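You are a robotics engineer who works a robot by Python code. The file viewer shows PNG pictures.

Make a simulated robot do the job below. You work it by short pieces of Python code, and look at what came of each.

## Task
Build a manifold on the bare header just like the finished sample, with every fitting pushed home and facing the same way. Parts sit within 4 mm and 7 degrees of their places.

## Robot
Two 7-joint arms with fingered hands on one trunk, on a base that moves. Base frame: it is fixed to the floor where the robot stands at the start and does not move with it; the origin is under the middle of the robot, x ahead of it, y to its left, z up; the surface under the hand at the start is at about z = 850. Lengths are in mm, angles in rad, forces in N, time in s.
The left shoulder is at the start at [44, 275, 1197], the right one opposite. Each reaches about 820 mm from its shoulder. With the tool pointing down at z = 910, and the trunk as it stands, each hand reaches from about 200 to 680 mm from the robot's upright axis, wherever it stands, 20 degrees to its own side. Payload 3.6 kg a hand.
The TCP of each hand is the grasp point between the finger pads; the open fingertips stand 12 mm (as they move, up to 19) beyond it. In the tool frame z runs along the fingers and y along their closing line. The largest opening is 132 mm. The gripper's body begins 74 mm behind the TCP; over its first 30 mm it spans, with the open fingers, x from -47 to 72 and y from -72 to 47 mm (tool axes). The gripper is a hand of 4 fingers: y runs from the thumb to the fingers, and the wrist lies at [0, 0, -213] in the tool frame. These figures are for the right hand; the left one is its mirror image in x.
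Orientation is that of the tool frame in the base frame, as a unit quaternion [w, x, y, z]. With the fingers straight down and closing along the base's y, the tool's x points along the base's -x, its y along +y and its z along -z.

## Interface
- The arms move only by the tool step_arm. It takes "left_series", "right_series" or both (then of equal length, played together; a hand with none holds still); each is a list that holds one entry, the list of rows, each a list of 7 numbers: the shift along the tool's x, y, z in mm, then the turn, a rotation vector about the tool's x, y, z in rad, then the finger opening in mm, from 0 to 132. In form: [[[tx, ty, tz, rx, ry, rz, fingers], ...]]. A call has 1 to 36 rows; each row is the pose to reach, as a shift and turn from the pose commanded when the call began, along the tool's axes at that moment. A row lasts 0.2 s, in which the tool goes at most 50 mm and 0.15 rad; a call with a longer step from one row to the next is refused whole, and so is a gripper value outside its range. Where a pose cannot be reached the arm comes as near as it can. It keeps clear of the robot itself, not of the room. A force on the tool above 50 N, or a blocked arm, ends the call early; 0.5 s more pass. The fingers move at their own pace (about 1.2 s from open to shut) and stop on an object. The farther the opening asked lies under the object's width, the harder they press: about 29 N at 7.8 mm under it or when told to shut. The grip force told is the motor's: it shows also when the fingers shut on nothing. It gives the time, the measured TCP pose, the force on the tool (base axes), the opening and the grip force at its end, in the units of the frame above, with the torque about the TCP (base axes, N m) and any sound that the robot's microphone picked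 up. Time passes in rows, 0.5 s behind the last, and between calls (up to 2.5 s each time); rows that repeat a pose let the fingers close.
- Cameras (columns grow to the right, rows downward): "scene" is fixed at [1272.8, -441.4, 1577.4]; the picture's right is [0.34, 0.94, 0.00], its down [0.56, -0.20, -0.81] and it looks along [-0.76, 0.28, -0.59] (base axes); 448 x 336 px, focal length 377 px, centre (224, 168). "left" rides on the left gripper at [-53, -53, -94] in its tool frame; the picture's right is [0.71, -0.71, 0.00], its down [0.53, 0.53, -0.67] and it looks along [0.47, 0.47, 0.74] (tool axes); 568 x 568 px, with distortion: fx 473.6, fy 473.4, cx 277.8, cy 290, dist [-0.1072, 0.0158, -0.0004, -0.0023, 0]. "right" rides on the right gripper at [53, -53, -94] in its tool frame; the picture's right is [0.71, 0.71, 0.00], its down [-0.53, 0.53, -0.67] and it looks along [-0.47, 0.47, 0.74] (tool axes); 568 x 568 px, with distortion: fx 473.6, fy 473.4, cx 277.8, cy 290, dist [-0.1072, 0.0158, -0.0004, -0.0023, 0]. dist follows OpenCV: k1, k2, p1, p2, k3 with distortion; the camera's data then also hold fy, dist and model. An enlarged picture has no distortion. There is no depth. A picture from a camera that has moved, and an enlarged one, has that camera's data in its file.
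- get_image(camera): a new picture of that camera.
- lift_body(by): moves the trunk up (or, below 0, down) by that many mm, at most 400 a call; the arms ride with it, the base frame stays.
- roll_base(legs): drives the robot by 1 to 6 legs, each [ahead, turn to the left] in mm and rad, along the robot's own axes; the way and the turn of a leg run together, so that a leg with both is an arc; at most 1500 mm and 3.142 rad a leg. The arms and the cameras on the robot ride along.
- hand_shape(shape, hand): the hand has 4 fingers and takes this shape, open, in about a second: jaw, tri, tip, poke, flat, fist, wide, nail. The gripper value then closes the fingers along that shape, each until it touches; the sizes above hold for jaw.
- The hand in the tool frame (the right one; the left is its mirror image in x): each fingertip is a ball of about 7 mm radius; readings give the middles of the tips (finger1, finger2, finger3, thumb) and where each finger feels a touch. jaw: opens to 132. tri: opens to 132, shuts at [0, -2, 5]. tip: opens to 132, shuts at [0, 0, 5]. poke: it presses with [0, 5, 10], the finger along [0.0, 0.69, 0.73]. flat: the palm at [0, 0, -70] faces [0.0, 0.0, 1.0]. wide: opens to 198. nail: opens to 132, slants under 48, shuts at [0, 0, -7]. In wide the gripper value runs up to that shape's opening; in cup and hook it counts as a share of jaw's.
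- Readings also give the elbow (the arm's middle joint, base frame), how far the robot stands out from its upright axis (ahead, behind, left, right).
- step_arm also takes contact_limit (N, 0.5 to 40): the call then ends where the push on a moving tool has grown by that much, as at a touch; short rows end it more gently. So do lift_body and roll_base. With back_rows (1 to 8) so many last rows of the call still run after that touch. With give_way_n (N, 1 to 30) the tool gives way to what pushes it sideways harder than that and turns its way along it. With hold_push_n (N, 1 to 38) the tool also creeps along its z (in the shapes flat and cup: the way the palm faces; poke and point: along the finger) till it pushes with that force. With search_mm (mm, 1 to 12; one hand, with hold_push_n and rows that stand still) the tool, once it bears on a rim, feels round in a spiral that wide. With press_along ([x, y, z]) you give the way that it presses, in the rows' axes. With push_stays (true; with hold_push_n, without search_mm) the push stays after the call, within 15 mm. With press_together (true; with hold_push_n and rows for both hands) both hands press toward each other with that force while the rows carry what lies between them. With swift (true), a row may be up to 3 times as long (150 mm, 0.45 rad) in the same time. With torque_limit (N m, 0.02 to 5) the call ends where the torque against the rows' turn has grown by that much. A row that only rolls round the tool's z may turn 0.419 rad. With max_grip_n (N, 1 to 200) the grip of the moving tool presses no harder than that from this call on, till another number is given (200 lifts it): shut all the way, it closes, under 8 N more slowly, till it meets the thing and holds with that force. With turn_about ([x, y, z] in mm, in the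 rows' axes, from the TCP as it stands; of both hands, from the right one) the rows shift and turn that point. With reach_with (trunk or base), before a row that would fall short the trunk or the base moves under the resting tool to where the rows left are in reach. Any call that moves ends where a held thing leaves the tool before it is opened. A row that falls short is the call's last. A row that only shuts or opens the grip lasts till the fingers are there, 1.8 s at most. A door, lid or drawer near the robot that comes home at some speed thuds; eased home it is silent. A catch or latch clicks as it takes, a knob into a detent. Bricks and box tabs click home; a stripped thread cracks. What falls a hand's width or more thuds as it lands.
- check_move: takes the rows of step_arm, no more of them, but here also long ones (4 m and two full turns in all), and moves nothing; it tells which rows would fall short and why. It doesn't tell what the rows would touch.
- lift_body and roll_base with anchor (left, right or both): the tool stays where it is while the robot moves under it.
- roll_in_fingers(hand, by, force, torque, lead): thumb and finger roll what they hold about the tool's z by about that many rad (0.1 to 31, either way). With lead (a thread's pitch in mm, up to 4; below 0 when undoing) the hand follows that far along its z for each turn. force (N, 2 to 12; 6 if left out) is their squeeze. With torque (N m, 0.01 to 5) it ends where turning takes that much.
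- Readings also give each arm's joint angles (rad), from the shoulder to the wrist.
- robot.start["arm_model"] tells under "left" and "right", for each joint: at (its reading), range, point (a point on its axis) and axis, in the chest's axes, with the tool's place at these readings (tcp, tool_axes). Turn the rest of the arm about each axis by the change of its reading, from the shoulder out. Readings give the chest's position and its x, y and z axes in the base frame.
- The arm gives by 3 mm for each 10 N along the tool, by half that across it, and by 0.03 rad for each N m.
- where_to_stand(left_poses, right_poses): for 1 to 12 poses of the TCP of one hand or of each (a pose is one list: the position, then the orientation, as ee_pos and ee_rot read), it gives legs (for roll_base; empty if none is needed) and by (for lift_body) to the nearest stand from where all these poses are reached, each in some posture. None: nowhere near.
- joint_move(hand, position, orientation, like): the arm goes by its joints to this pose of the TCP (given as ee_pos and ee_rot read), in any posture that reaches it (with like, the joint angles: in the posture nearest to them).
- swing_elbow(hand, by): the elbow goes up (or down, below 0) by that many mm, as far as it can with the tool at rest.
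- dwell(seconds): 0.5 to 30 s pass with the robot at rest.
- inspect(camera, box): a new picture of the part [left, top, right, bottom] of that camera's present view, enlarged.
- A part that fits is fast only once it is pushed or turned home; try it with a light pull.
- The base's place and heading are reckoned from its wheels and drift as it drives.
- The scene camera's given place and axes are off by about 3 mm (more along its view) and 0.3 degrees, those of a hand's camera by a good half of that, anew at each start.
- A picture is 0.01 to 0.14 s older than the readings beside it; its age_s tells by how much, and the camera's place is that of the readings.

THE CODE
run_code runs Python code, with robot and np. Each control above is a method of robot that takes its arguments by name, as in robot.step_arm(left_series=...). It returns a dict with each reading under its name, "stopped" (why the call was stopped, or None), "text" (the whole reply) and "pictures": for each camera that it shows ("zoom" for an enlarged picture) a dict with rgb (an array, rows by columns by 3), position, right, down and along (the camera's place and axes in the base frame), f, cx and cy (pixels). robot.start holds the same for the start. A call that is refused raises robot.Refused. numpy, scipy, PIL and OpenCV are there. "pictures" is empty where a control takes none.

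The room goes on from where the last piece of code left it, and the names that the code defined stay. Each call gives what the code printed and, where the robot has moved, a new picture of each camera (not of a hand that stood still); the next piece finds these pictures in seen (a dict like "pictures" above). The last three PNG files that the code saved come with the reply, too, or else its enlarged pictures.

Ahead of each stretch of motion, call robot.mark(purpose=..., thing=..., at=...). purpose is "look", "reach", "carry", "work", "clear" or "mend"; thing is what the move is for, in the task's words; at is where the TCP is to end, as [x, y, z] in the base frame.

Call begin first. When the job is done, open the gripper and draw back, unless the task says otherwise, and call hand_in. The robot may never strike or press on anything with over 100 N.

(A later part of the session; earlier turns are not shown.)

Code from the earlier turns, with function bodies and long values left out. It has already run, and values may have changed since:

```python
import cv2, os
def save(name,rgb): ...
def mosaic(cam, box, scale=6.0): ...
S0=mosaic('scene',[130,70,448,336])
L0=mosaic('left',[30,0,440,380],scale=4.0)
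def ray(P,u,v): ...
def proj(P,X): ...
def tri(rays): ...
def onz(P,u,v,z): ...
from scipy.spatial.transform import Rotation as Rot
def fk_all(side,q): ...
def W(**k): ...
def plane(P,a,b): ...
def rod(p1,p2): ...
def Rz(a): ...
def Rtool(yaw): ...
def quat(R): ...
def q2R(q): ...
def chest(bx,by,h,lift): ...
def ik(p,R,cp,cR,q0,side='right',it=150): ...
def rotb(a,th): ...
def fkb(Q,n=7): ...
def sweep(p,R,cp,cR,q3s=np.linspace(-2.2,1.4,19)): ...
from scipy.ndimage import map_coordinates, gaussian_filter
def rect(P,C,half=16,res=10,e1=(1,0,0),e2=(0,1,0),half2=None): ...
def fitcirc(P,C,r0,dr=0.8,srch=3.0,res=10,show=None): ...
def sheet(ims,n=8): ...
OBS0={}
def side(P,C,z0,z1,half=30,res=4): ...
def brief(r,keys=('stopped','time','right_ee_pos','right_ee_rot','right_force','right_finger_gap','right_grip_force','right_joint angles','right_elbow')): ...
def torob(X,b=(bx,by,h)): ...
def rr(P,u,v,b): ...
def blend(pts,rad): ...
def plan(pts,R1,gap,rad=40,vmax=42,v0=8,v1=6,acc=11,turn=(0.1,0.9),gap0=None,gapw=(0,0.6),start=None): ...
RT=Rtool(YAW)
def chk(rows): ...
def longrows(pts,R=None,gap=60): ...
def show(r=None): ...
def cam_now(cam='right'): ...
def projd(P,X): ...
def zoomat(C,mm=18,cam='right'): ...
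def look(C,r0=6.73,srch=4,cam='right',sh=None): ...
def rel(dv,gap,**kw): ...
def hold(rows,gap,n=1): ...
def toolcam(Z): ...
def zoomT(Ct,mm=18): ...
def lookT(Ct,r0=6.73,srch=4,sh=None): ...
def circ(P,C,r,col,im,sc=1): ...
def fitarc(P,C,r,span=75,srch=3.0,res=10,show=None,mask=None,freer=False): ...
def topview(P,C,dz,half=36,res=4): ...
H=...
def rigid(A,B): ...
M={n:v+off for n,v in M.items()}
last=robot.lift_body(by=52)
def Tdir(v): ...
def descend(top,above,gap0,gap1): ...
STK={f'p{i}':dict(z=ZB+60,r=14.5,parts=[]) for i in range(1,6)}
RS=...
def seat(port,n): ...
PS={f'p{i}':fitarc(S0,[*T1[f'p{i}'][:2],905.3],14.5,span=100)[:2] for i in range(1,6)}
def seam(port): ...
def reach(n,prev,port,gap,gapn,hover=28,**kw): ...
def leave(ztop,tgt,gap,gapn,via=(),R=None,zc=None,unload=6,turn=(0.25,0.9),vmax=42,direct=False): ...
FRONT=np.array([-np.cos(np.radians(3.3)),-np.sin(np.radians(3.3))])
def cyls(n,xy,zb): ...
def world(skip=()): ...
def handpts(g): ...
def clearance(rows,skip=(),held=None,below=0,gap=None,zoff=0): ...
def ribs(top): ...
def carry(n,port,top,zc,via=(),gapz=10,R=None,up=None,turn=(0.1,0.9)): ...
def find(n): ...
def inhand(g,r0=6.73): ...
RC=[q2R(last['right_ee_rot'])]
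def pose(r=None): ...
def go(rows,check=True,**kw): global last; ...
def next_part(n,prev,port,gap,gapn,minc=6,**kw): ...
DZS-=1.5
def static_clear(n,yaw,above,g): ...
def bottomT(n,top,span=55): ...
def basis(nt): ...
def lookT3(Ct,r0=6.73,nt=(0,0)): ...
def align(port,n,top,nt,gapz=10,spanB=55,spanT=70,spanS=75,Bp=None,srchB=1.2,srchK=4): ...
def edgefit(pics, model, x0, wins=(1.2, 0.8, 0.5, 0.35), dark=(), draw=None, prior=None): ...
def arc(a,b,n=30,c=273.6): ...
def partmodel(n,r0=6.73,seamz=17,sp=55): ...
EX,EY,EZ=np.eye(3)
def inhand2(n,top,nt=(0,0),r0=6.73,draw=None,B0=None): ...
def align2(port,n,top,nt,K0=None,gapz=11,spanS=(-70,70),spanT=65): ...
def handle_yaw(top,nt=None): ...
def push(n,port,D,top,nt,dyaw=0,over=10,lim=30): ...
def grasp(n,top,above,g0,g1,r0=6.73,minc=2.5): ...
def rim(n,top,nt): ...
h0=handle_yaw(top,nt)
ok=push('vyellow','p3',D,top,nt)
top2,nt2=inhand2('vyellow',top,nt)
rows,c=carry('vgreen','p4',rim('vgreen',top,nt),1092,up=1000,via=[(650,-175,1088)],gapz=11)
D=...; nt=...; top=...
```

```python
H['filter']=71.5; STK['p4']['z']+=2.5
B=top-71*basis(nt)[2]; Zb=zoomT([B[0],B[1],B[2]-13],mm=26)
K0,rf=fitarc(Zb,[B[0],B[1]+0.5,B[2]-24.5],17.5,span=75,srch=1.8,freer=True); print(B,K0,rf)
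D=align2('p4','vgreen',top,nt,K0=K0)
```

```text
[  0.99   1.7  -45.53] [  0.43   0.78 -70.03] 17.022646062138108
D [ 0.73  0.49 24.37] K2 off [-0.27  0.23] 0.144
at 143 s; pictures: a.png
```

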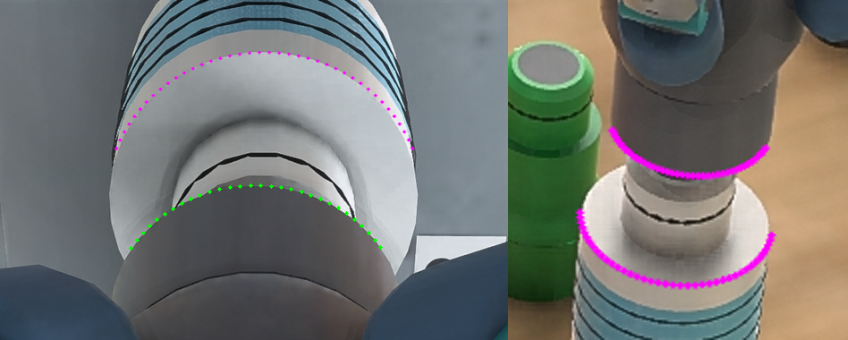

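```python
RS['filter']=17.0; STK['p4']['r']=17.0
D=align2('p4','vgreen',top,nt,K0=K0); assert np.linalg.norm(D[:2])<2
ok=push('vgreen','p4',D,top,nt); top2,nt2=inhand2('vgreen',top,nt)
save('a.png',np.hstack([handle_yaw(top2,nt2),seam('p4')]))
if ok:
    next_part('green','vgreen','p4',52,44); top,e=find('green')
```

```text
D [ 0.57  0.86 24.75] K2 off [ 0.25 -0.23] 0.072
t 144.9 pos [ 738.6 -142.5 1046.2] rot err [ 0.04 -0.36 -0.19] F [-2.3, -0.7, 16.9] T [0.0, -0.01, 0.03] gap 29.7 grip 28.6 q [0.344, 1.796, -1.161, 1.393, 2.056, -0.843, -1.785] elbow [543.6, -253.2, 1441.1] stopped None
    right_fingertips: [[21.1, 0.0, 4.1], [0.5, 22.1, 4.5], [-20.8, 0.0, 4.9], [0.0, -19.7, 5.5]] | right_touch: [[16.7, 0.3, 4.6], [-0.3, 19.2, 3.8], [-18.3, -0.5, 4.7], [-0.6, -16.8, 4.7]] | right joints allow a turn about the tool's z of: [4.712, -1.222] | heard: snap
in hand [ 1.18 -0.54 29.3 ] lean [ 1.24 -1.03] 0.148
clearance [('vyellow.handle', (1.3, 6.4)), ('vyellow', (14.3, 5.6)), ('green', (21.2, 11.0)), ('vblack', (35.0, 0.0))]
Traceback (most recent call last):
  File "code75", line 7, in <module>
    next_part('green','vgreen','p4',52,44); top,e=find('green')
    ~~~~~~~~~^^^^^^^^^^^^^^^^^^^^^^^^^^^^^
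  File "code57", line 6, in next_part
    if c<=minc: raise RuntimeError('too close')
                ^^^^^^^^^^^^^^^^^^^^^^^^^^^^^^^
RuntimeError: too close
at 145 s; pictures: scene, right, a.png
```

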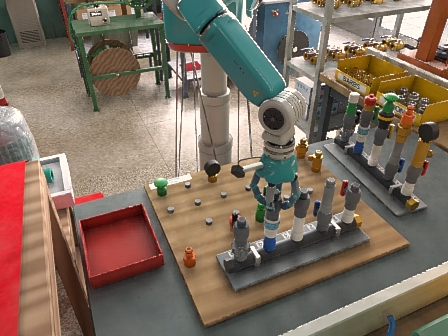

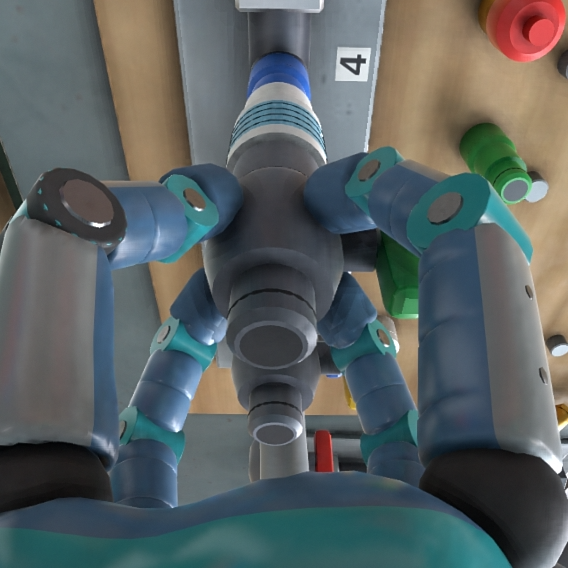

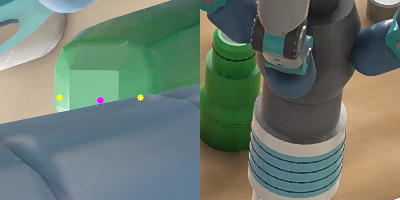

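```python
def next_part(n,prev,port,gap,gapn,minc=6,**kw):
    if prev not in STK[port]['parts']: seat(port,prev)
    u=float(np.clip(last['right_force'][2]*0.52,0,14))
    rows=reach(n,prev,port,gap,gapn,unload=u,**kw); c=clearance(rows,zoff=-u,skip=(port,)); c2=clearance(rows,zoff=-u)
    if c<=minc or c2<2: raise RuntimeError('too close')
    go(rows); show()
next_part('green','vgreen','p4',52,44,via=[(612,-103,1100)],direct=True); top,e=find('green'); save('a.png',seam('p4'))
```

```text
clearance [('green', (21.2, 13.0)), ('vyellow.handle', (27.9, 0.0)), ('vyellow', (28.4, 0.0)), ('vblack', (35.0, 0.0))]
clearance [('vgreen', (5.1, 0.0)), ('vgreen.handle', (7.5, 2.2)), ('filter', (17.1, 0.0)), ('green', (21.2, 13.0))]
t 148.1 pos [605.6 -99.6 947.9] rot err [-0.15  0.06  0.07] F [-1.1, -0.2, -0.1] T [0.01, 0.02, 0.02] gap 43.8 grip 0.1 q [0.201, 1.67, -1.141, 1.813, 1.412, -0.628, -1.038] elbow [542.2, -257.7, 1398.3] stopped None
    right_fingertips: [[29.1, -0.1, 6.2], [0.3, 29.5, 5.2], [-29.4, 0.3, 4.9], [0.1, -28.2, 6.0]] | right joints allow a turn about the tool's z of: [4.014, -1.92]
green expected [  1.55   1.11 -28.9 ] seen [  2.45   0.57 -27.77] tilt [0.1  0.05] 0.001
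at 148 s; pictures: scene, right, a.png
```

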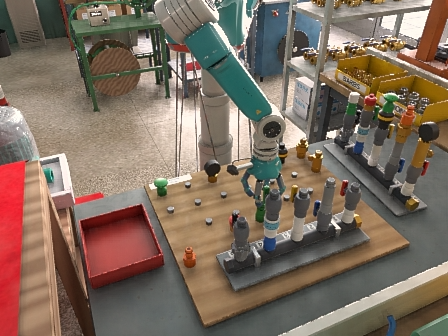

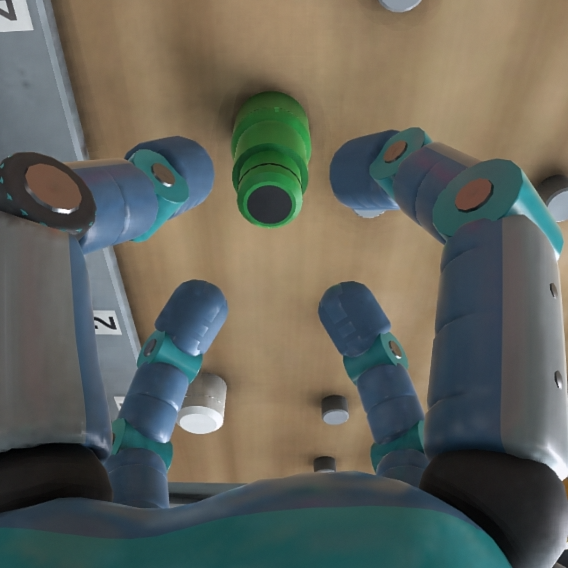

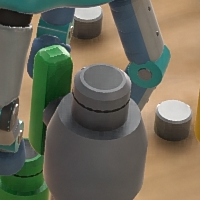

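```python
top,nt=grasp('green',top-[0.7,0,0],20,44,38)
rows,c=carry('green','p5',rim('green',top,nt),1090,up=1000,via=[(640,-205,1088)],gapz=12)
if c>6:
    go(rows); show(); X,n0=inhand(top); top,nt=inhand2('green',X,n0); D=align2('p5','green',top,nt)
```

```text
clearance [('vent', (26.6, 4.0)), ('vyellow.handle', (44.9, 4.0)), ('vgreen.handle', (51.8, 2.0)), ('filter', (63.9, 1.0))]
t 150.7 pos [606.  -98.  900.5] rot err [-0.15  0.06  0.07] F [-0.6, 0.5, -0.3] T [0.02, -0.01, -0.01] gap 18.8 grip 29.1 q [0.218, 1.518, -1.201, 1.658, 1.361, -0.592, -1.052] elbow [546.4, -248.1, 1358.1] stopped None
    right_fingertips: [[14.8, -1.1, 4.2], [0.1, 16.7, 4.7], [-16.1, -0.2, 3.7], [0.2, -14.2, 4.6]] | right_touch: [[12.8, 0.6, 4.7], [0.4, 13.5, 5.5], [-12.5, 0.7, 4.0], [0.2, -11.4, 4.7]] | right joints allow a turn about the tool's z of: [4.189, -1.92]
in hand [ 0.33  1.94 20.42] tilt [0.51 0.26] 0.001
in hand [ 0.42 -0.01 22.73] lean [ 0.57 -1.14] 0.09
clearance [('vblack', (12.3, 13.0)), ('vblack.handle', (29.7, 13.0)), ('vent', (32.5, 0.0)), ('vgreen', (33.9, 13.0))]
t 153.7 pos [ 744.3 -217.7 1068.4] rot err [-0.05  0.1   0.07] F [0.7, 0.8, 0.1] T [0.03, 0.01, 0.0] gap 18.5 grip 29.1 q [0.288, 1.899, -1.302, 1.342, 2.349, -0.785, -2.107] elbow [531.0, -266.3, 1469.8] stopped None
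    right_fingertips: [[14.8, -1.1, 4.2], [0.1, 16.7, 4.7], [-16.1, -0.2, 3.7], [0.2, -14.2, 4.6]] | right_touch: [[12.0, 0.5, 4.6], [-0.3, 13.9, 4.8], [-12.2, -0.5, 4.7], [0.7, -10.2, 5.4]] | right joints allow a turn about the tool's z of: [5.061, -0.873]
in hand [ 0.4   1.82 20.38] tilt [0.61 0.26] 0.001
in hand [ 0.39  2.06 20.17] lean [ 0.62 -0.  ] 0.019
D [ 1.35 -1.21 24.38] K2 off [ 0.02 -0.07] 0.058
at 154 s; pictures: scene, right, a.png
```

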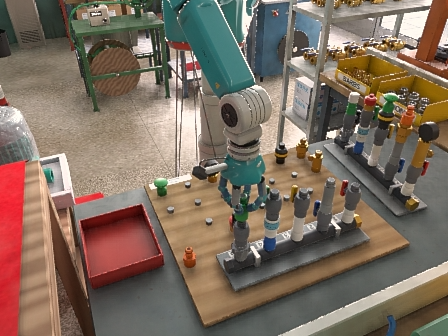

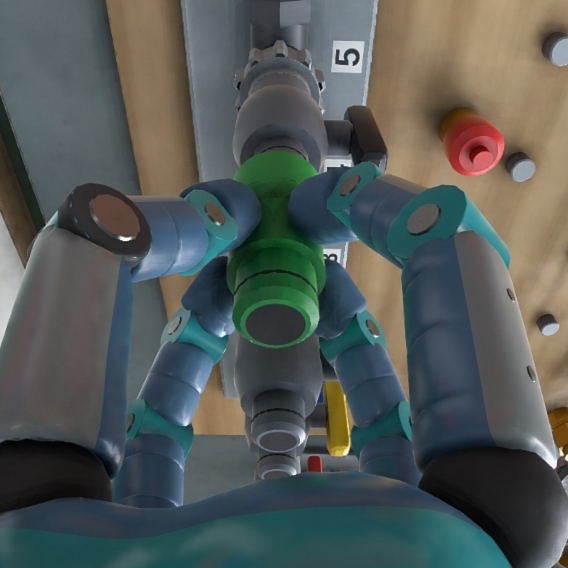

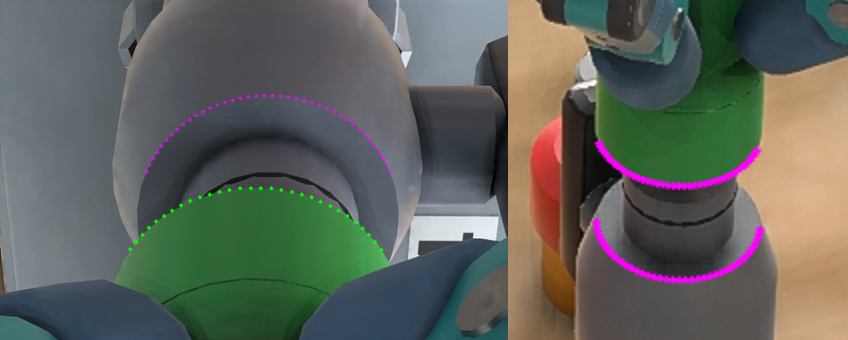

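```python
ok=push('green','p5',D,top,nt); save('a.png',seam('p5'))
if ok:
    next_part('strainer','green','p5',44,48,via=[(650,-150,1100)]); top,e=find('strainer')
```

```text
t 155.7 pos [ 742.8 -217.  1043.6] rot err [ 0.17 -0.93 -0.08] F [-2.1, 0.0, 16.3] T [0.02, 0.07, -0.04] gap 18.9 grip 29.7 q [0.269, 1.841, -1.307, 1.316, 2.337, -0.728, -2.101] elbow [538.8, -264.7, 1454.1] stopped None
    right_fingertips: [[14.8, -1.1, 4.2], [0.4, 16.5, 3.7], [-16.1, -0.2, 3.7], [0.2, -14.2, 4.6]] | right_touch: [[11.5, -0.1, 3.8], [-0.3, 13.8, 5.0], [-11.6, 0.4, 4.2], [0.6, -11.5, 4.6]] | right joints allow a turn about the tool's z of: [5.061, -0.873] | heard: snap
clearance [('vgreen', (19.3, 4.8)), ('strainer', (22.4, 18.0)), ('vgreen.handle', (22.9, 0.0)), ('strainer.branch', (30.2, 18.0))]
clearance [('green', (4.7, 1.8)), ('vblack', (11.0, 0.0)), ('vblack.handle', (18.1, 0.0)), ('vgreen', (19.3, 4.8))]
t 159.6 pos [462.8 161.8 957.6] rot err [0.1  0.05 0.07] F [-0.8, 0.0, 0.0] T [-0.02, 0.0, 0.04] gap 48.4 grip 0.0 q [0.623, 1.028, -1.077, 1.815, 1.065, -1.285, -0.456] elbow [543.4, -103.5, 1265.2] stopped None
    right_fingertips: [[30.8, 0.1, 5.0], [-0.7, 31.4, 5.3], [-30.9, -0.2, 4.6], [0.4, -29.2, 5.2]] | right joints allow a turn about the tool's z of: [4.712, -2.618]
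strainer expected [  3.4   -0.22 -27.6 ] seen [  2.23  -1.16 -25.11] tilt [0.11 0.26] 0.001
at 160 s; pictures: scene, right, a.png
```

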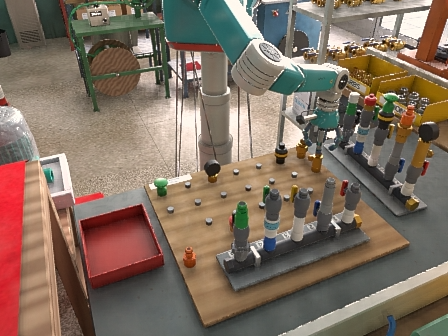

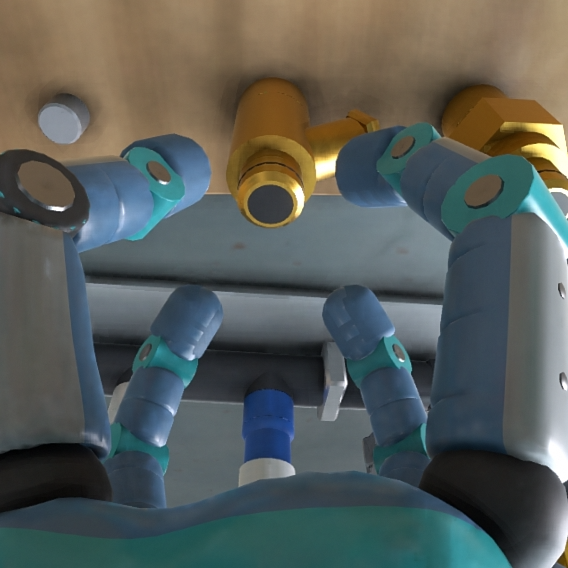

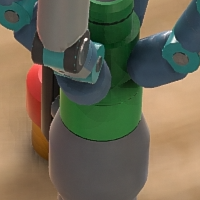

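```python
ub=np.r_[FRONT,0]
def sideT(P,C,u,res=5):
    im=rect(P,np.array(C)+u*15-[0,0,35],40,res,u,(0,0,-1),half2=42).copy()
    for z in range(0,75,10): y=int((7+z)*res); cv2.line(im,(0,y),(80*res,y),(255,255,255),1); cv2.putText(im,str(-z),(0,y-2),0,0.4,(255,0,0),1)
    for x in range(-20,56,10): cv2.line(im,((25+x)*res,0),((25+x)*res,84*res),(255,255,0) if x==0 else (220,220,220),1)
    return im
Z=zoomT(top+[-12,0,-35],mm=40)
Cs=onz(S0,*OBS0['S','strainer'],932)
a=onz(S0,1100+247,60+84,1066); 
# sample stack 1 from the red valve's shoulder
Ks=fitarc(S0,[680,318,993+1.5],14.5,span=70,srch=5); print(Ks)
save('a.png',np.hstack([sideT(Z,top,ub),sideT(S0,Cs,ub),sideT(S0,Ks+[0,0,71],np.array([0.005,1,0]))]))
```

```text
[685.07 315.25 994.5 ]
at 160 s; pictures: a.png
```

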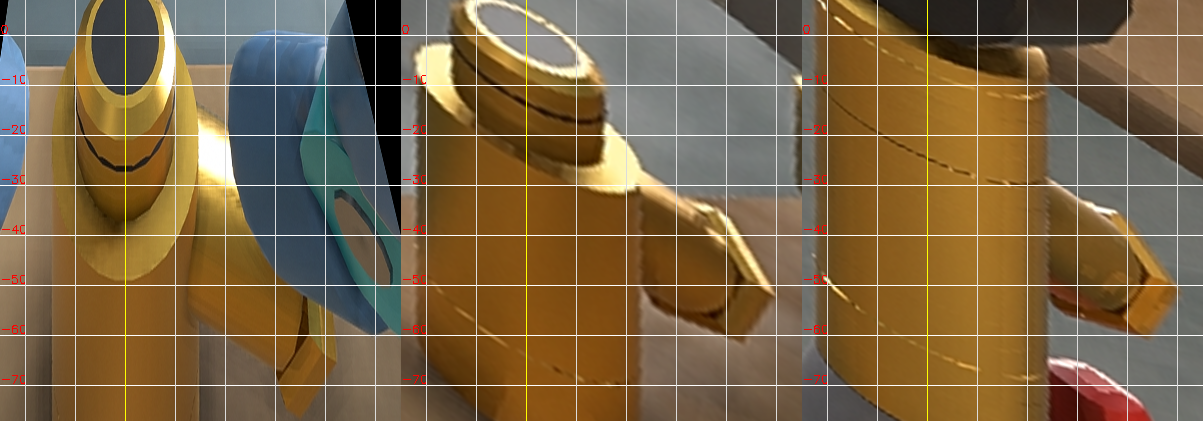

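```python
H['strainer']=71
top,nt=grasp('strainer',top-[1.5,0,0],19,48,42)
rows,c=carry('strainer','p1',rim('strainer',top,nt),1100,up=1000,via=[(620,95,1096)],gapz=12)
if c>6:
    go(rows); show(); X,n0=inhand(top); top,nt=inhand2('strainer',X,n0); D=align2('p1','strainer',top,nt)
```

```text
clearance [('check', (29.4, 4.0)), ('reg', (38.2, 4.0)), ('sample', (79.6, 0.0))]
t 162.1 pos [465.9 157.1 912.9] rot err [ 0.26 -0.01  0.07] F [1.6, -0.7, -0.5] T [-0.05, -0.03, -0.01] gap 23.8 grip 20.8 q [0.583, 0.962, -1.11, 1.695, 1.011, -1.206, -0.497] elbow [533.2, -98.4, 1242.8] stopped None
    right_fingertips: [[18.9, -0.4, 5.3], [-0.6, 20.4, 4.9], [-15.7, -0.1, 3.1], [-0.3, -15.3, 4.9]] | right_touch: [[16.2, -0.4, 4.5], [0.1, 15.8, 5.3], [-12.5, 0.3, 3.4], [-0.1, -11.3, 4.3]] | right joints allow a turn about the tool's z of: [4.712, -2.618]
in hand [-1.18  0.86 18.82] tilt [-0.29  0.15] 0.002
in hand [-1.2   0.99 18.7 ] lean [-0.29 -0.16] 0.018
clearance [('vred', (12.3, 14.0)), ('vred.handle', (30.0, 14.0)), ('check', (34.3, 0.0)), ('glong', (45.3, 14.0))]
t 165.3 pos [ 727.1   86.7 1083.2] rot err [0.21 0.09 0.07] F [-0.3, 0.1, -1.9] T [0.01, -0.01, 0.0] gap 24.3 grip 29.0 q [0.698, 1.356, -0.855, 1.255, 1.532, -1.356, -1.33] elbow [574.9, -151.5, 1357.9] stopped None
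    right_fingertips: [[18.9, -0.1, 4.1], [0.2, 20.5, 4.3], [-15.7, -0.1, 3.1], [0.3, -15.0, 4.3]] | right_touch: [[15.3, -0.1, 4.1], [-0.6, 16.1, 3.3], [-12.7, 0.4, 3.4], [0.4, -12.3, 4.4]] | right joints allow a turn about the tool's z of: [4.189, -1.571]
in hand [-1.18  1.06 19.04] tilt [-0.27 -0.08] 0.002
in hand [-1.2   1.25 18.86] lean [-0.25 -0.32] 0.017
D [ 0.28 -1.54 22.33] K2 off [-0.03 -0.19] 0.191
at 165 s; pictures: scene, right, a.png
```

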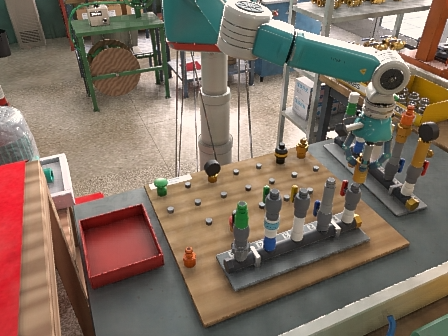

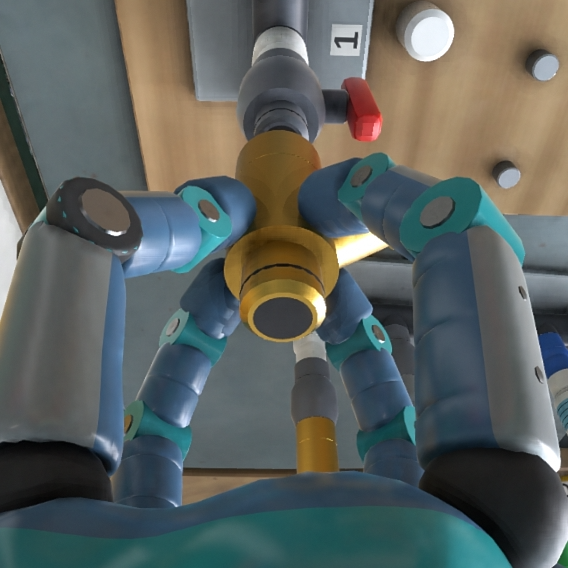

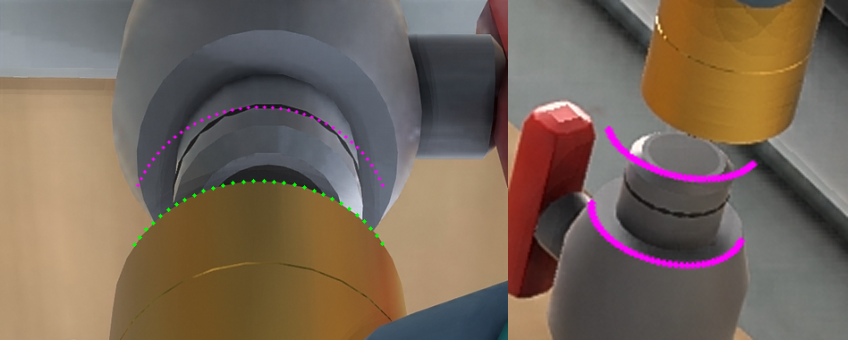

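```python
def radial_score(P,Cs,e1,e2,r,a):
    g=gaussian_filter(np.sqrt(P['rgb'].astype(float)+5),(1,1,0)); gy,gx=np.gradient(g,axis=(0,1))
    ring=r*(np.cos(a)[:,None]*e1+np.sin(a)[:,None]*e2); u=proj(P,Cs[:,None]+ring[None])
    tg=np.gradient(u[len(u)//2],axis=0); nn=np.stack([tg[:,1],-tg[:,0]],1); nn/=np.linalg.norm(nn,axis=1)[:,None]
    x=np.clip(np.rint(u[...,0]).astype(int),0,g.shape[1]-1); y=np.clip(np.rint(u[...,1]).astype(int),0,g.shape[0]-1)
    v=np.linalg.norm(gx[y,x]*nn[:,0,None]+gy[y,x]*nn[:,1,None],axis=-1); return np.sqrt(v).mean(1)
def coarse(port,n,top,nt,gapz=11):
    s=STK[port]; Rw=pose()[1]@RT.T; e1,e2,nn=basis(nt); B=top-H[n]*nn
    Z=zoomT([B[0],B[1],B[2]-gapz/2-8],mm=26); zs2=s['z']+DZS-16; Zs=zoomat([*PS[port],zs2+16],30,cam='scene')
    K2=fitarc(Zs,[*PS[port],zs2],s['r'],span=90,srch=1.5); a0=np.degrees(np.arctan2(*(Zs['position'][:2]-PS[port])[::-1]))
    G=np.stack(np.meshgrid(np.arange(-5,5.1,.4),np.arange(-7,7.1,.2),np.arange(21,32.1,.4),indexing='ij'),-1).reshape(-1,3)
    sh=radial_score(Z,B-G@Rw,Rw.T@EX,Rw.T@EY,s['r'],arc(-65,65,24)); ss=radial_score(Zs,K2+G,Rw@e1,Rw@e2,14.5,arc(-70,70,24,c=a0))
    i=(sh*ss).argmax(); print('coarse',G[i],round(sh[i]/sh.max(),2),round(ss[i]/ss.max(),2)); return B-G[i]@Rw
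def align3(port,n,top,nt): return align2(port,n,top,nt,K0=coarse(port,n,top,nt))
D=align3('p1','strainer',top,nt)
```

```text
coarse [ 0.6  3.6 30.2] 0.86 0.96
D [ 0.77  3.7  30.08] K2 off [ 0.01 -0.15] 0.064
at 165 s; pictures: a.png
```

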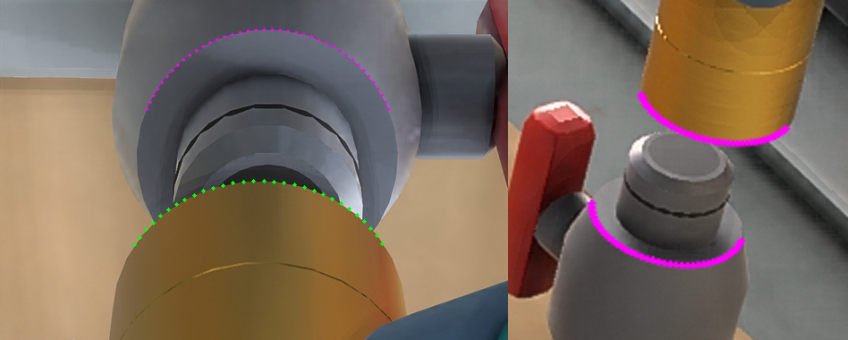

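```python
def branch_pts(T_,yaw,rho=38.5,z=-46,slope=28,r=9.2):
    u=np.array([np.cos(np.radians(yaw)),np.sin(np.radians(yaw)),0]); v=np.cross(EZ,u); a=np.radians(slope); w=u*np.sin(a)+EZ*np.cos(a)
    th=np.radians(np.arange(0,361,60)); return T_+u*rho+EZ*z+r*(np.cos(th)[:,None]*w+np.sin(th)[:,None]*v)
def ov(P,T_,yaw,half=45,sc=3,**kw):
    c=proj(P,branch_pts(T_,yaw,**kw).mean(0)); half=int(half*P['f']/np.linalg.norm(P['position']-T_)/2.2)
    M_=np.array([[150/half,0,150-c[0]*150/half],[0,150/half,150-c[1]*150/half]]); im=cv2.warpAffine(P['rgb'],M_,(300,300),flags=cv2.INTER_CUBIC)
    for d,col in ((0,(255,0,255)),(7,(0,255,255)),(-7,(255,255,255))):
        q=(proj(P,branch_pts(T_,yaw+d,**kw))-c)*150/half+150
        if d==0: cv2.polylines(im,[q.astype(np.int32)],False,col,1,cv2.LINE_AA)
        else:
            for a in q: cv2.circle(im,(int(a[0]),int(a[1])),2,col,-1)
    return im
CL=onz(L0,*OBS0['L','strainer'],932)
zs2=STK['p1']['z']+DZS-16; Tn=np.r_[PS['p1']+[0,-0.15],zs2]+D+[0,0,71]; Zs=zoomat(Tn-[15,0,35],45,cam='scene')
save('a.png',np.hstack([ov(L0,CL,183.6),ov(S0,Cs,183.6),ov(Zs,Tn,183.6),ov(S0,Ks+[0,0,71],89.7)]))
```

```text
at 165 s; pictures: a.png
```

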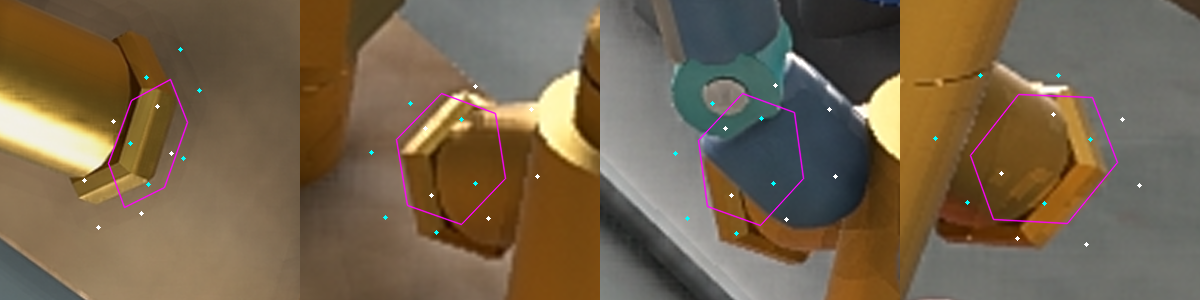

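```python
ok=push('strainer','p1',D,top,nt); save('a.png',seam('p1'))
if ok:
    H['check']=70; H['reg']=71
    next_part('check','strainer','p1',48,56,via=[(640,100,1100)]); top,e=find('check')
```

```text
t 167.6 pos [ 725.9   83.9 1053.2] rot err [ 0.2  -0.16 -0.08] F [1.3, -1.4, 15.2] T [-0.02, 0.05, 0.01] gap 24.5 grip 28.7 q [0.668, 1.309, -0.883, 1.206, 1.513, -1.288, -1.346] elbow [569.8, -146.4, 1347.8] stopped None
    right_fingertips: [[18.9, -0.1, 4.1], [-0.2, 19.1, 3.4], [-15.7, -0.1, 3.1], [0.3, -15.0, 4.3]] | right_touch: [[15.2, -0.3, 3.8], [0.0, 16.0, 5.8], [-12.3, -0.5, 3.5], [0.1, -12.0, 3.6]] | right joints allow a turn about the tool's z of: [4.363, -1.571] | heard: snap
clearance [('check', (25.2, 16.0)), ('glong', (31.3, 0.0)), ('reg', (45.8, 16.0)), ('vblue', (70.8, 0.0))]
clearance [('strainer.branch', (5.3, 1.8)), ('strainer', (7.9, 1.8)), ('vred', (22.0, 0.0)), ('check', (25.2, 16.0))]
t 171.3 pos [380.5 155.9 957. ] rot err [-0.15  0.06  0.07] F [-1.2, -0.9, -0.2] T [0.02, -0.02, -0.02] gap 56.5 grip 0.1 q [0.597, 0.906, -1.121, 1.963, 0.923, -1.393, -0.222] elbow [528.5, -86.6, 1240.5] stopped None
    right_fingertips: [[34.5, 0.1, 4.6], [0.6, 33.9, 4.7], [-34.0, 0.0, 5.4], [0.1, -32.8, 5.2]] | right joints allow a turn about the tool's z of: [4.363, -3.491]
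check expected [  0.34   1.71 -26.  ] seen [  0.91  -0.59 -24.3 ] tilt [0.04 0.06] 0.003
at 171 s; pictures: scene, right, a.png
```

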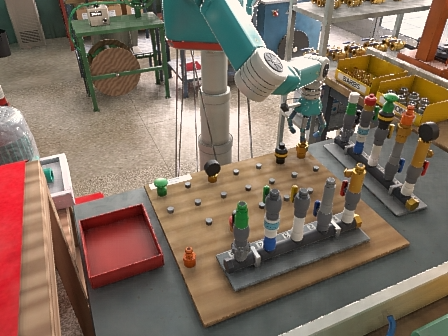

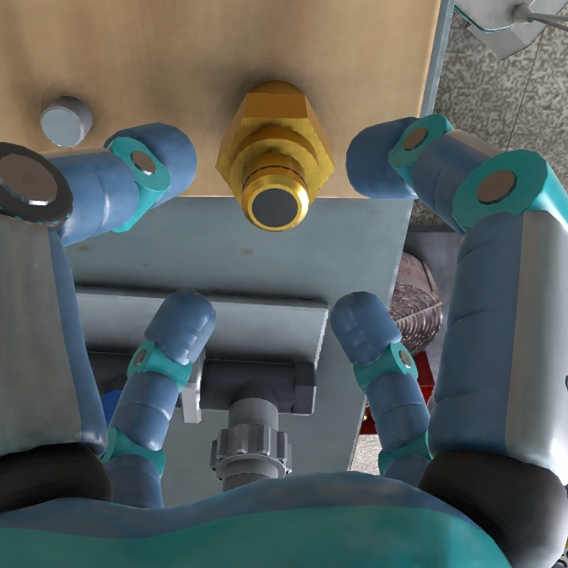

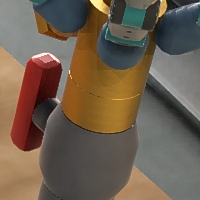

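```python
H['check']=71
def hexview(top,dz=-26):
    Z=zoomT(top+[0,0,dz],mm=27); im=rect(Z,top+[0,0,dz],25,4,(0,-1,0),(-1,0,0)).copy()
    a0=3.3-np.degrees(Rot.from_matrix(pose()[1]@RT.T).as_rotvec()[2]); t=np.radians(a0+np.arange(0,361,60))
    cv2.polylines(im,[np.stack([100-20.5*4*np.sin(t),100-20.5*4*np.cos(t)],1).astype(np.int32)],False,(255,0,255),1,cv2.LINE_AA); return im[:200,:200]
h0=hexview(top)
top,nt=grasp('check',top-[0.2,0,0],30,56,50)
rows,c=carry('check','p2',rim('check',top,nt),1124,up=1000,via=[(600,35,1115)],gapz=12)
if c>6:
    go(rows); show(); X,n0=inhand(top); top,nt=inhand2('check',X,n0); D=align3('p2','check',top,nt); save('b.png',np.hstack([h0,hexview(top)]))
```

```text
clearance [('reg', (25.0, 4.0)), ('sample', (81.9, 0.0))]
t 173.9 pos [380.6 152.9 902.9] rot err [-0.15  0.06  0.07] F [-0.1, 0.0, -0.1] T [-0.03, -0.01, 0.01] gap 30.6 grip 29.1 q [0.545, 0.838, -1.168, 1.817, 0.846, -1.288, -0.271] elbow [510.0, -87.8, 1216.0] stopped None
    right_fingertips: [[22.3, 0.2, 5.2], [-0.4, 23.1, 3.8], [-20.1, -0.1, 5.2], [-0.8, -20.2, 4.4]] | right_touch: [[18.1, -1.2, 4.9], [-1.2, 20.8, 4.8], [-17.9, 1.4, 4.9], [1.4, -16.9, 4.7]] | right joints allow a turn about the tool's z of: [4.363, -3.665]
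in hand [ 0.35  1.75 29.72] tilt [0.41 0.25] 0.003
in hand [ 0.34  1.93 29.57] lean [ 0.45 -0.04] 0.018
clearance [('glong', (13.5, 17.0)), ('reg', (25.4, 0.0)), ('strainer.branch', (41.9, 13.2)), ('strainer', (42.2, 17.0))]
t 177.8 pos [ 729.3    9.3 1104.5] rot err [-0.15  0.06  0.07] F [-0.3, 1.0, -1.5] T [0.01, -0.01, -0.02] gap 30.6 grip 28.7 q [0.506, 1.578, -0.803, 1.405, 1.669, -1.264, -1.398] elbow [561.6, -212.4, 1400.7] stopped None
    right_fingertips: [[22.2, 0.2, 4.6], [-0.4, 23.1, 3.8], [-20.1, -0.1, 5.2], [-0.8, -20.2, 4.4]] | right_touch: [[17.4, -0.4, 3.1], [-1.0, 19.8, 3.6], [-17.6, 0.9, 5.0], [1.4, -16.9, 5.1]] | right joints allow a turn about the tool's z of: [4.363, -1.571]
in hand [ 0.48  1.97 29.58] tilt [0.55 0.38] 0.0
in hand [ 0.47  2.14 29.44] lean [0.61 0.15] 0.019
coarse [ 5.  -5.8 24.6] 1.0 0.65
D [ 5.72 -6.82 26.57] K2 off [-0.35 -2.58] 0.274
at 178 s; pictures: scene, right, a.png, b.png
```

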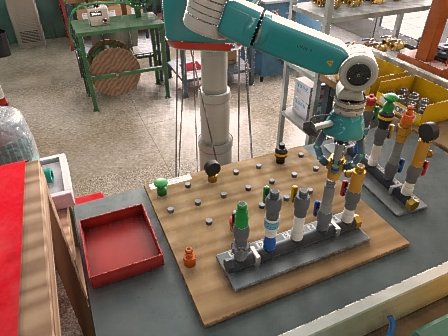

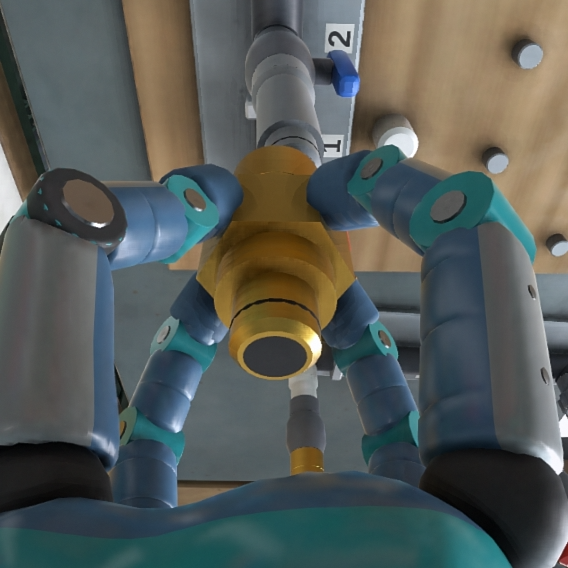

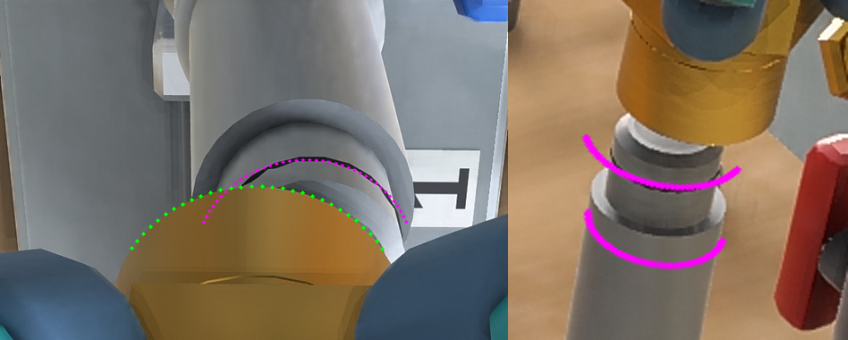

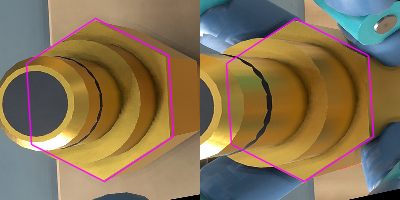

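```python
def stack_overlay(P,port,xy,z0,sc=1):
    im=cv2.resize(P['rgb'],None,fx=sc,fy=sc,interpolation=cv2.INTER_CUBIC); z=z0
    for n in STK[port]['parts']:
        circ(P,[*xy,z],14.5,(255,0,255),im,sc); z+=H[n]-15.7
        if n in RS: circ(P,[*xy,z-0.3],RS[n],(0,255,255),im,sc)
    return im
Zs=zoomat([*PS['p2'],985],95,cam='scene'); im1=stack_overlay(Zs,'p2',PS['p2'],905.6,2)
Zs1=zoomat([*PS['p2'],970],30,cam='scene')
p,R=pose(); Zh=zoomT(RT@R.T@(np.r_[M['p2'],985]-p),mm=45)
save('a.png',np.hstack([im1[:,200:700],cv2.resize(Zs1['rgb'],(896,672),interpolation=cv2.INTER_CUBIC)[:,200:700],cv2.resize(Zh['rgb'],(672,672))]))
```

```text
at 178 s; pictures: a.png
```

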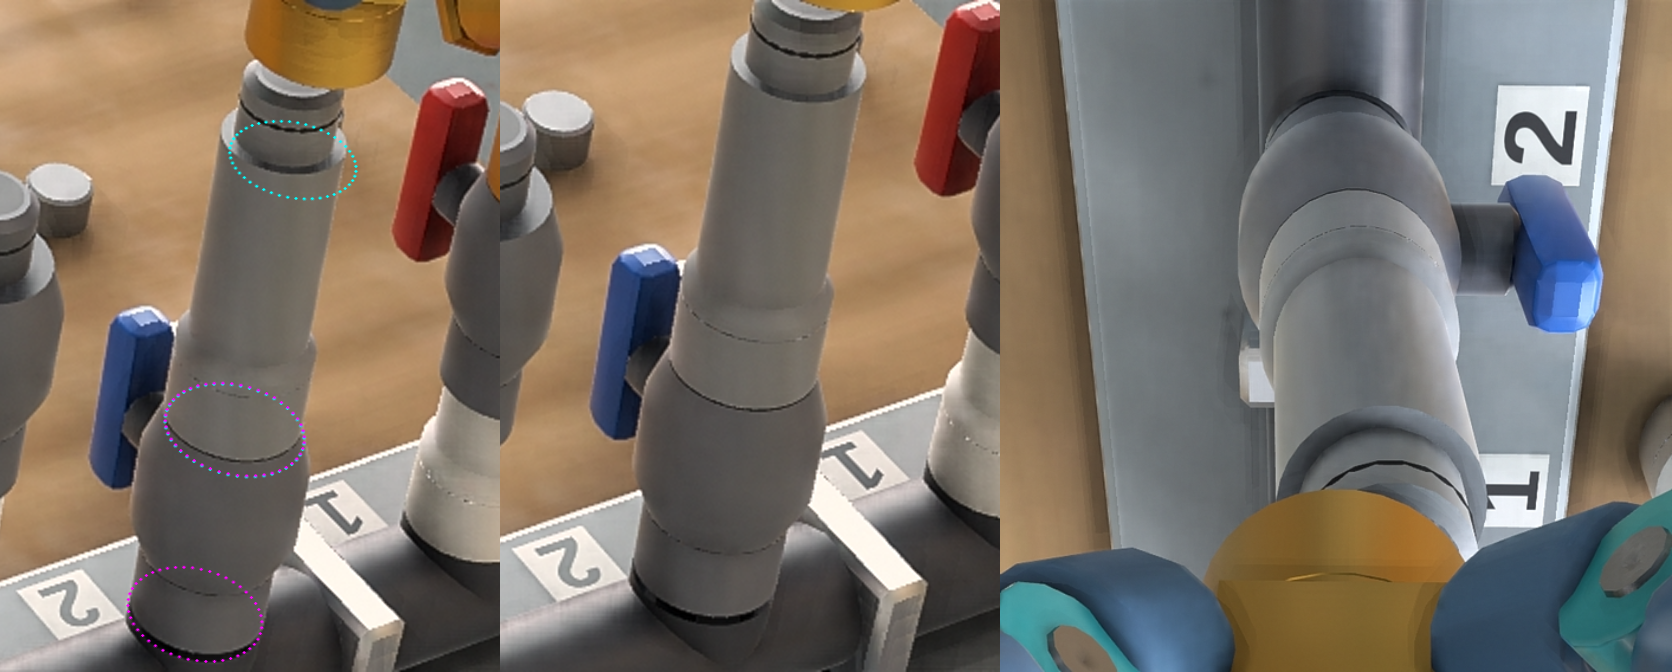

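```python
S2=mosaic('scene',[205,160,385,290])
def crop(P,X,half=40,sc=4):
    c=proj(P,X); M_=np.array([[sc,0,half*sc-c[0]*sc],[0,sc,half*sc-c[1]*sc]]); im=cv2.warpAffine(P['rgb'],M_,(2*half*sc,2*half*sc),flags=cv2.INTER_CUBIC); return (255*(im/255.)**0.7).astype(np.uint8)
save('a.png',np.hstack([crop(S2,[*PS[p_],902],half=50,sc=3) for p_ in ('p5','p4','p3','p2','p1')]))
for p_ in STK:
    zt=STK[p_]['z']+DZS
    X,r_,e=fitcirc(S2,[*PS[p_],zt],6.75,dr=0.1,srch=6); print(p_,STK[p_]['parts'],'top off',(X[:2]-PS[p_]),round(r_,2),round(e,2))
im=S2['rgb'].copy()
for p_ in STK:
    z=905.6
    for n in STK[p_]['parts']:
        circ(S2,[*PS[p_],z],14.5,(255,0,255),im); z+=H[n]-15.7
    circ(S2,[*PS[p_],z+15.7],6.75,(0,255,255),im)
save('b.png',im)
```

```text
p1 ['wshort', 'vred', 'strainer'] top off [-0.58 -0.51] 6.66 0.05
p2 ['vblue', 'glong'] top off [ 3.43 -4.49] 6.49 0.29
p3 ['wlong', 'vyellow'] top off [-0.17 -0.02] 6.73 0.05
p4 ['blue', 'filter', 'vgreen'] top off [ 0.44 -0.34] 6.75 0.05
p5 ['union', 'vblack', 'green'] top off [-0.51 -0.08] 6.7 0.01
at 178 s; pictures: a.png, b.png
```

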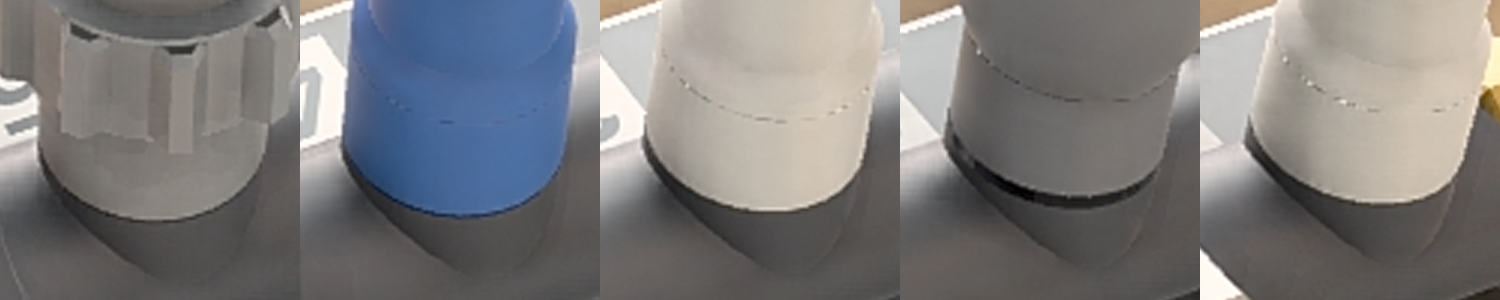

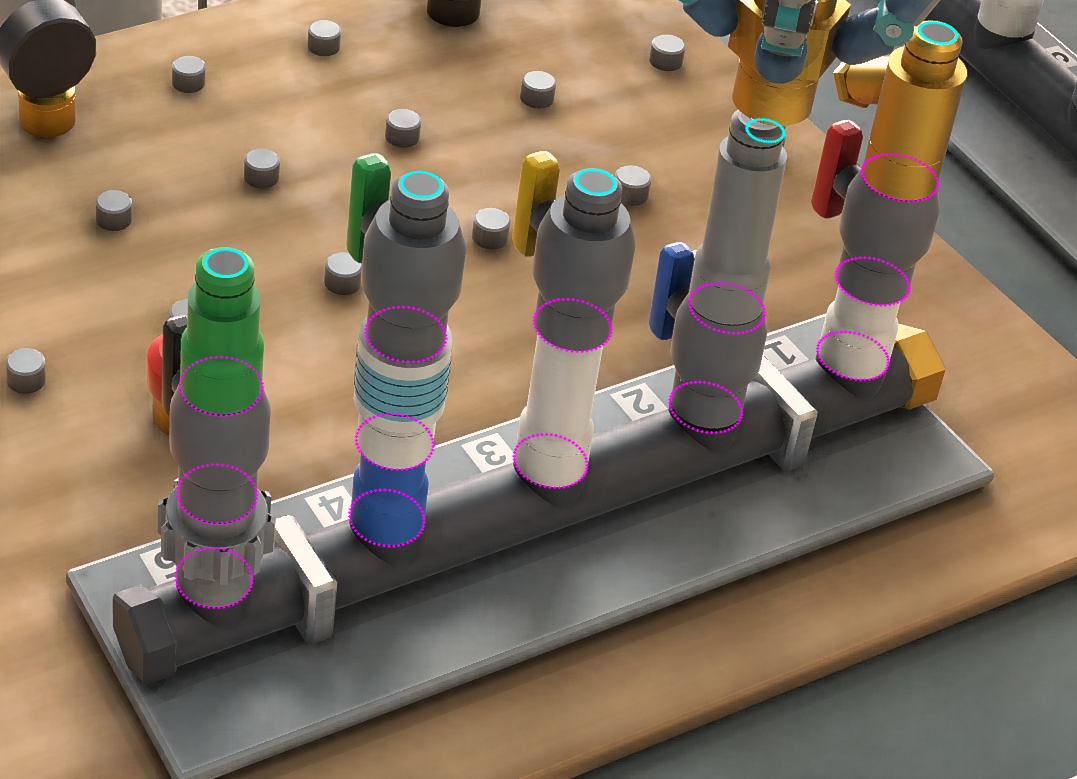

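```python
# replay of the earlier retreat from port 2 in the clearance model
sv=(last,RC[0],[list(s['parts']) for s in STK.values()])
last=dict(last); last['right_ee_pos']=[730.4,6.9,1012.7]; RC[0]=Rot.from_rotvec(np.radians([1,.58,0])).as_matrix()@RT
STK['p1']['parts']=['wshort','vred']; STK['p3']['parts']=['wlong']
clearance(leave(STK['p2']['z'],[555.7,85.1,958],44,54,unload=7.2),zoff=-7.2)
last,RC[0]=sv[:2]
for s,q in zip(STK.values(),sv[2]): s['parts']=q
PS2=PS['p2'].copy(); z2=STK['p2']['z']
PS['p2']=PS2+[-4.3,0]; STK['p2']['z']=z2+1.3
B=top-71*basis(nt)[2]; Zb=zoomT([B[0],B[1],B[2]-13.5],mm=26)
ap=onz(Zb,305/0.894,99/0.894,B[2]-26); K0=fitarc(Zb,ap+[0,12.5,0],12.5,span=70,srch=1.5); print(B,K0)
D=align2('p2','check',top,nt,K0=K0)
PS['p2']=PS2; STK['p2']['z']=z2
# where the upright axis is, from the neighbour's known top and the header
p,R=pose(); print('axis by reading',np.r_[M['p2'],0]-p-Tdir(B))
```

```text
clearance [('glong', (0.3, 5.2)), ('vblue', (22.2, 0.0)), ('vred.handle', (24.2, 6.6)), ('vred', (29.6, 0.0))]
[  0.21   2.15 -41.56] [ -4.94   2.1  -67.56]
D [ 5.23 -0.57 27.66] K2 off [-1.8   1.39] 0.062
axis by reading [    0.39    -1.7  -1062.94]
at 178 s; pictures: a.png
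```

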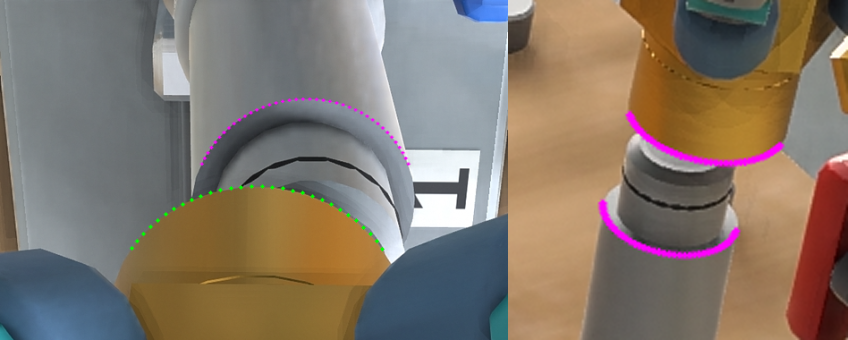

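```python
robot.mark(purpose='mend',thing='enter the brass hex fitting on the leaning riser and set the loose stack on port 2 upright',at=[729,9,1080])
p,R=pose(); d=Tdir([-D[0],-D[1],0]); d[2]=0; dz=np.array([0,0,-1.])
rows=plan([p+d+dz*4,p+d+dz*19.5,p+dz*23],R,0,rad=2,vmax=5,v0=5,v1=4)
go(rows,contact_limit=9); show()
Zs=zoomat([*PS['p2'],985],95,cam='scene'); save('a.png',stack_overlay(Zs,'p2',PS['p2'],905.6,2)[:,200:700])
```

```text
t 179.5 pos [ 729.5    8.8 1083.2] rot err [0.1  0.05 0.17] F [-0.1, 1.3, 4.2] T [0.02, -0.02, -0.03] gap 30.7 grip 29.2 q [0.52, 1.555, -0.862, 1.391, 1.665, -1.211, -1.398] elbow [563.3, -206.7, 1394.7] stopped None
    right_fingertips: [[22.2, 0.2, 4.6], [-0.4, 23.1, 3.8], [-20.1, -0.1, 5.2], [-0.8, -20.2, 4.4]] | right_touch: [[17.6, -1.5, 3.9], [-0.6, 19.6, 4.4], [-17.3, 0.9, 5.4], [1.1, -16.9, 5.0]] | right joints allow a turn about the tool's z of: [4.363, -1.571]
at 179 s; pictures: scene, right, a.png
```

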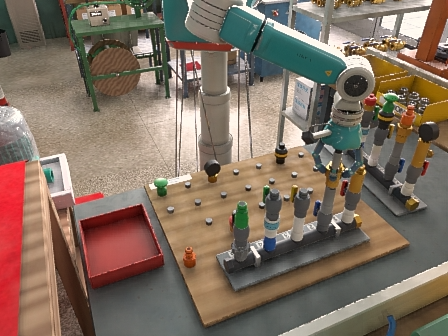

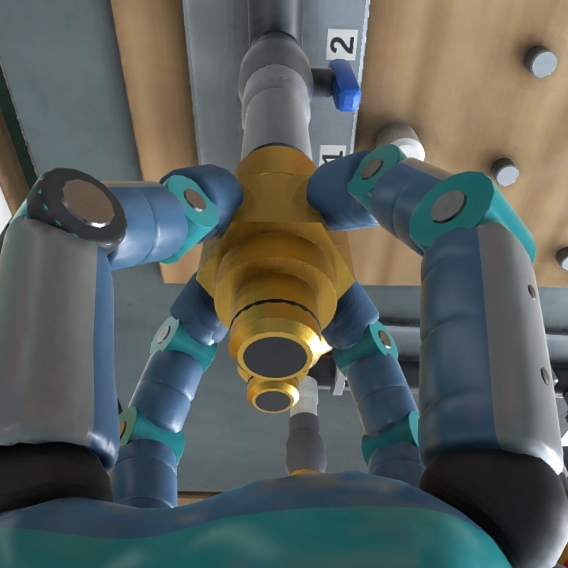

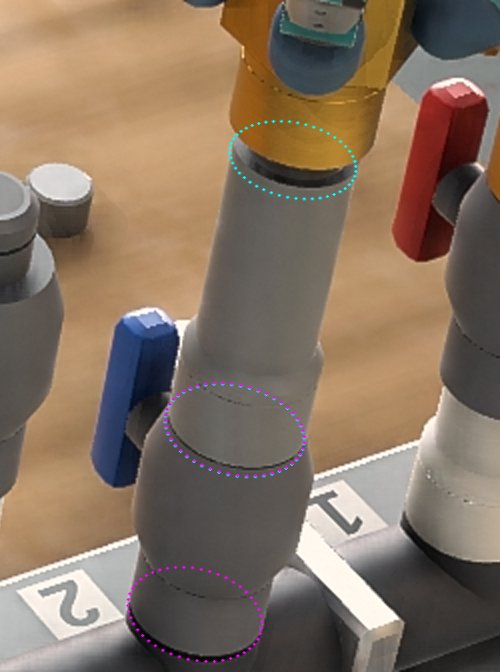

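```python
def handle_scene(P,T_,yaw=183.6,hz=-13.6):
    pt=lambda a:np.array(T_)+[33*np.cos(np.radians(a)),33*np.sin(np.radians(a)),hz]
    c=proj(P,pt(yaw)); half=10*P['f']/np.linalg.norm(P['position']-T_); s_=100/half
    im=cv2.warpAffine(P['rgb'],np.array([[s_,0,100-c[0]*s_],[0,s_,100-c[1]*s_]]),(200,200),flags=cv2.INTER_CUBIC)
    for a in (-7,0,7):
        q=(proj(P,pt(yaw+a))-c)*s_+100; cv2.circle(im,(int(q[0]),int(q[1])),3,(255,0,255) if a==0 else (255,255,0),-1)
    return im
Zs=zoomat([*PS['p2']+FRONT*25,965],30,cam='scene')
Kv=fitarc(Zs,[*PS['p2'],905.6+55.3+2],14.5,span=70,srch=2); print(Kv[:2]-PS['p2'])
p,R=pose(); Zh=zoomT([0,2,976.3+2-16-p[2]],mm=22); Kh=fitarc(Zh,[0.5,2,976.3+2-16-p[2]],14.5,span=60,srch=2.5); print(Kh)
save('a.png',np.hstack([handle_scene(Zs,Kv+[0,0,15.7]),handle_yaw(Kh+[0,0,15.7]),handle_scene(S2,[*PS['p1'],905.6+42.3+71]),handle_scene(S2,[*PS['p3'],905.6+74.3+71]),handle_scene(S2,[*PS['p4'],905.6+42.3+55.5+71])]))
```

```text
[-0.43  0.52]
[   0.76    1.04 -120.9 ]
at 179 s; pictures: a.png
```

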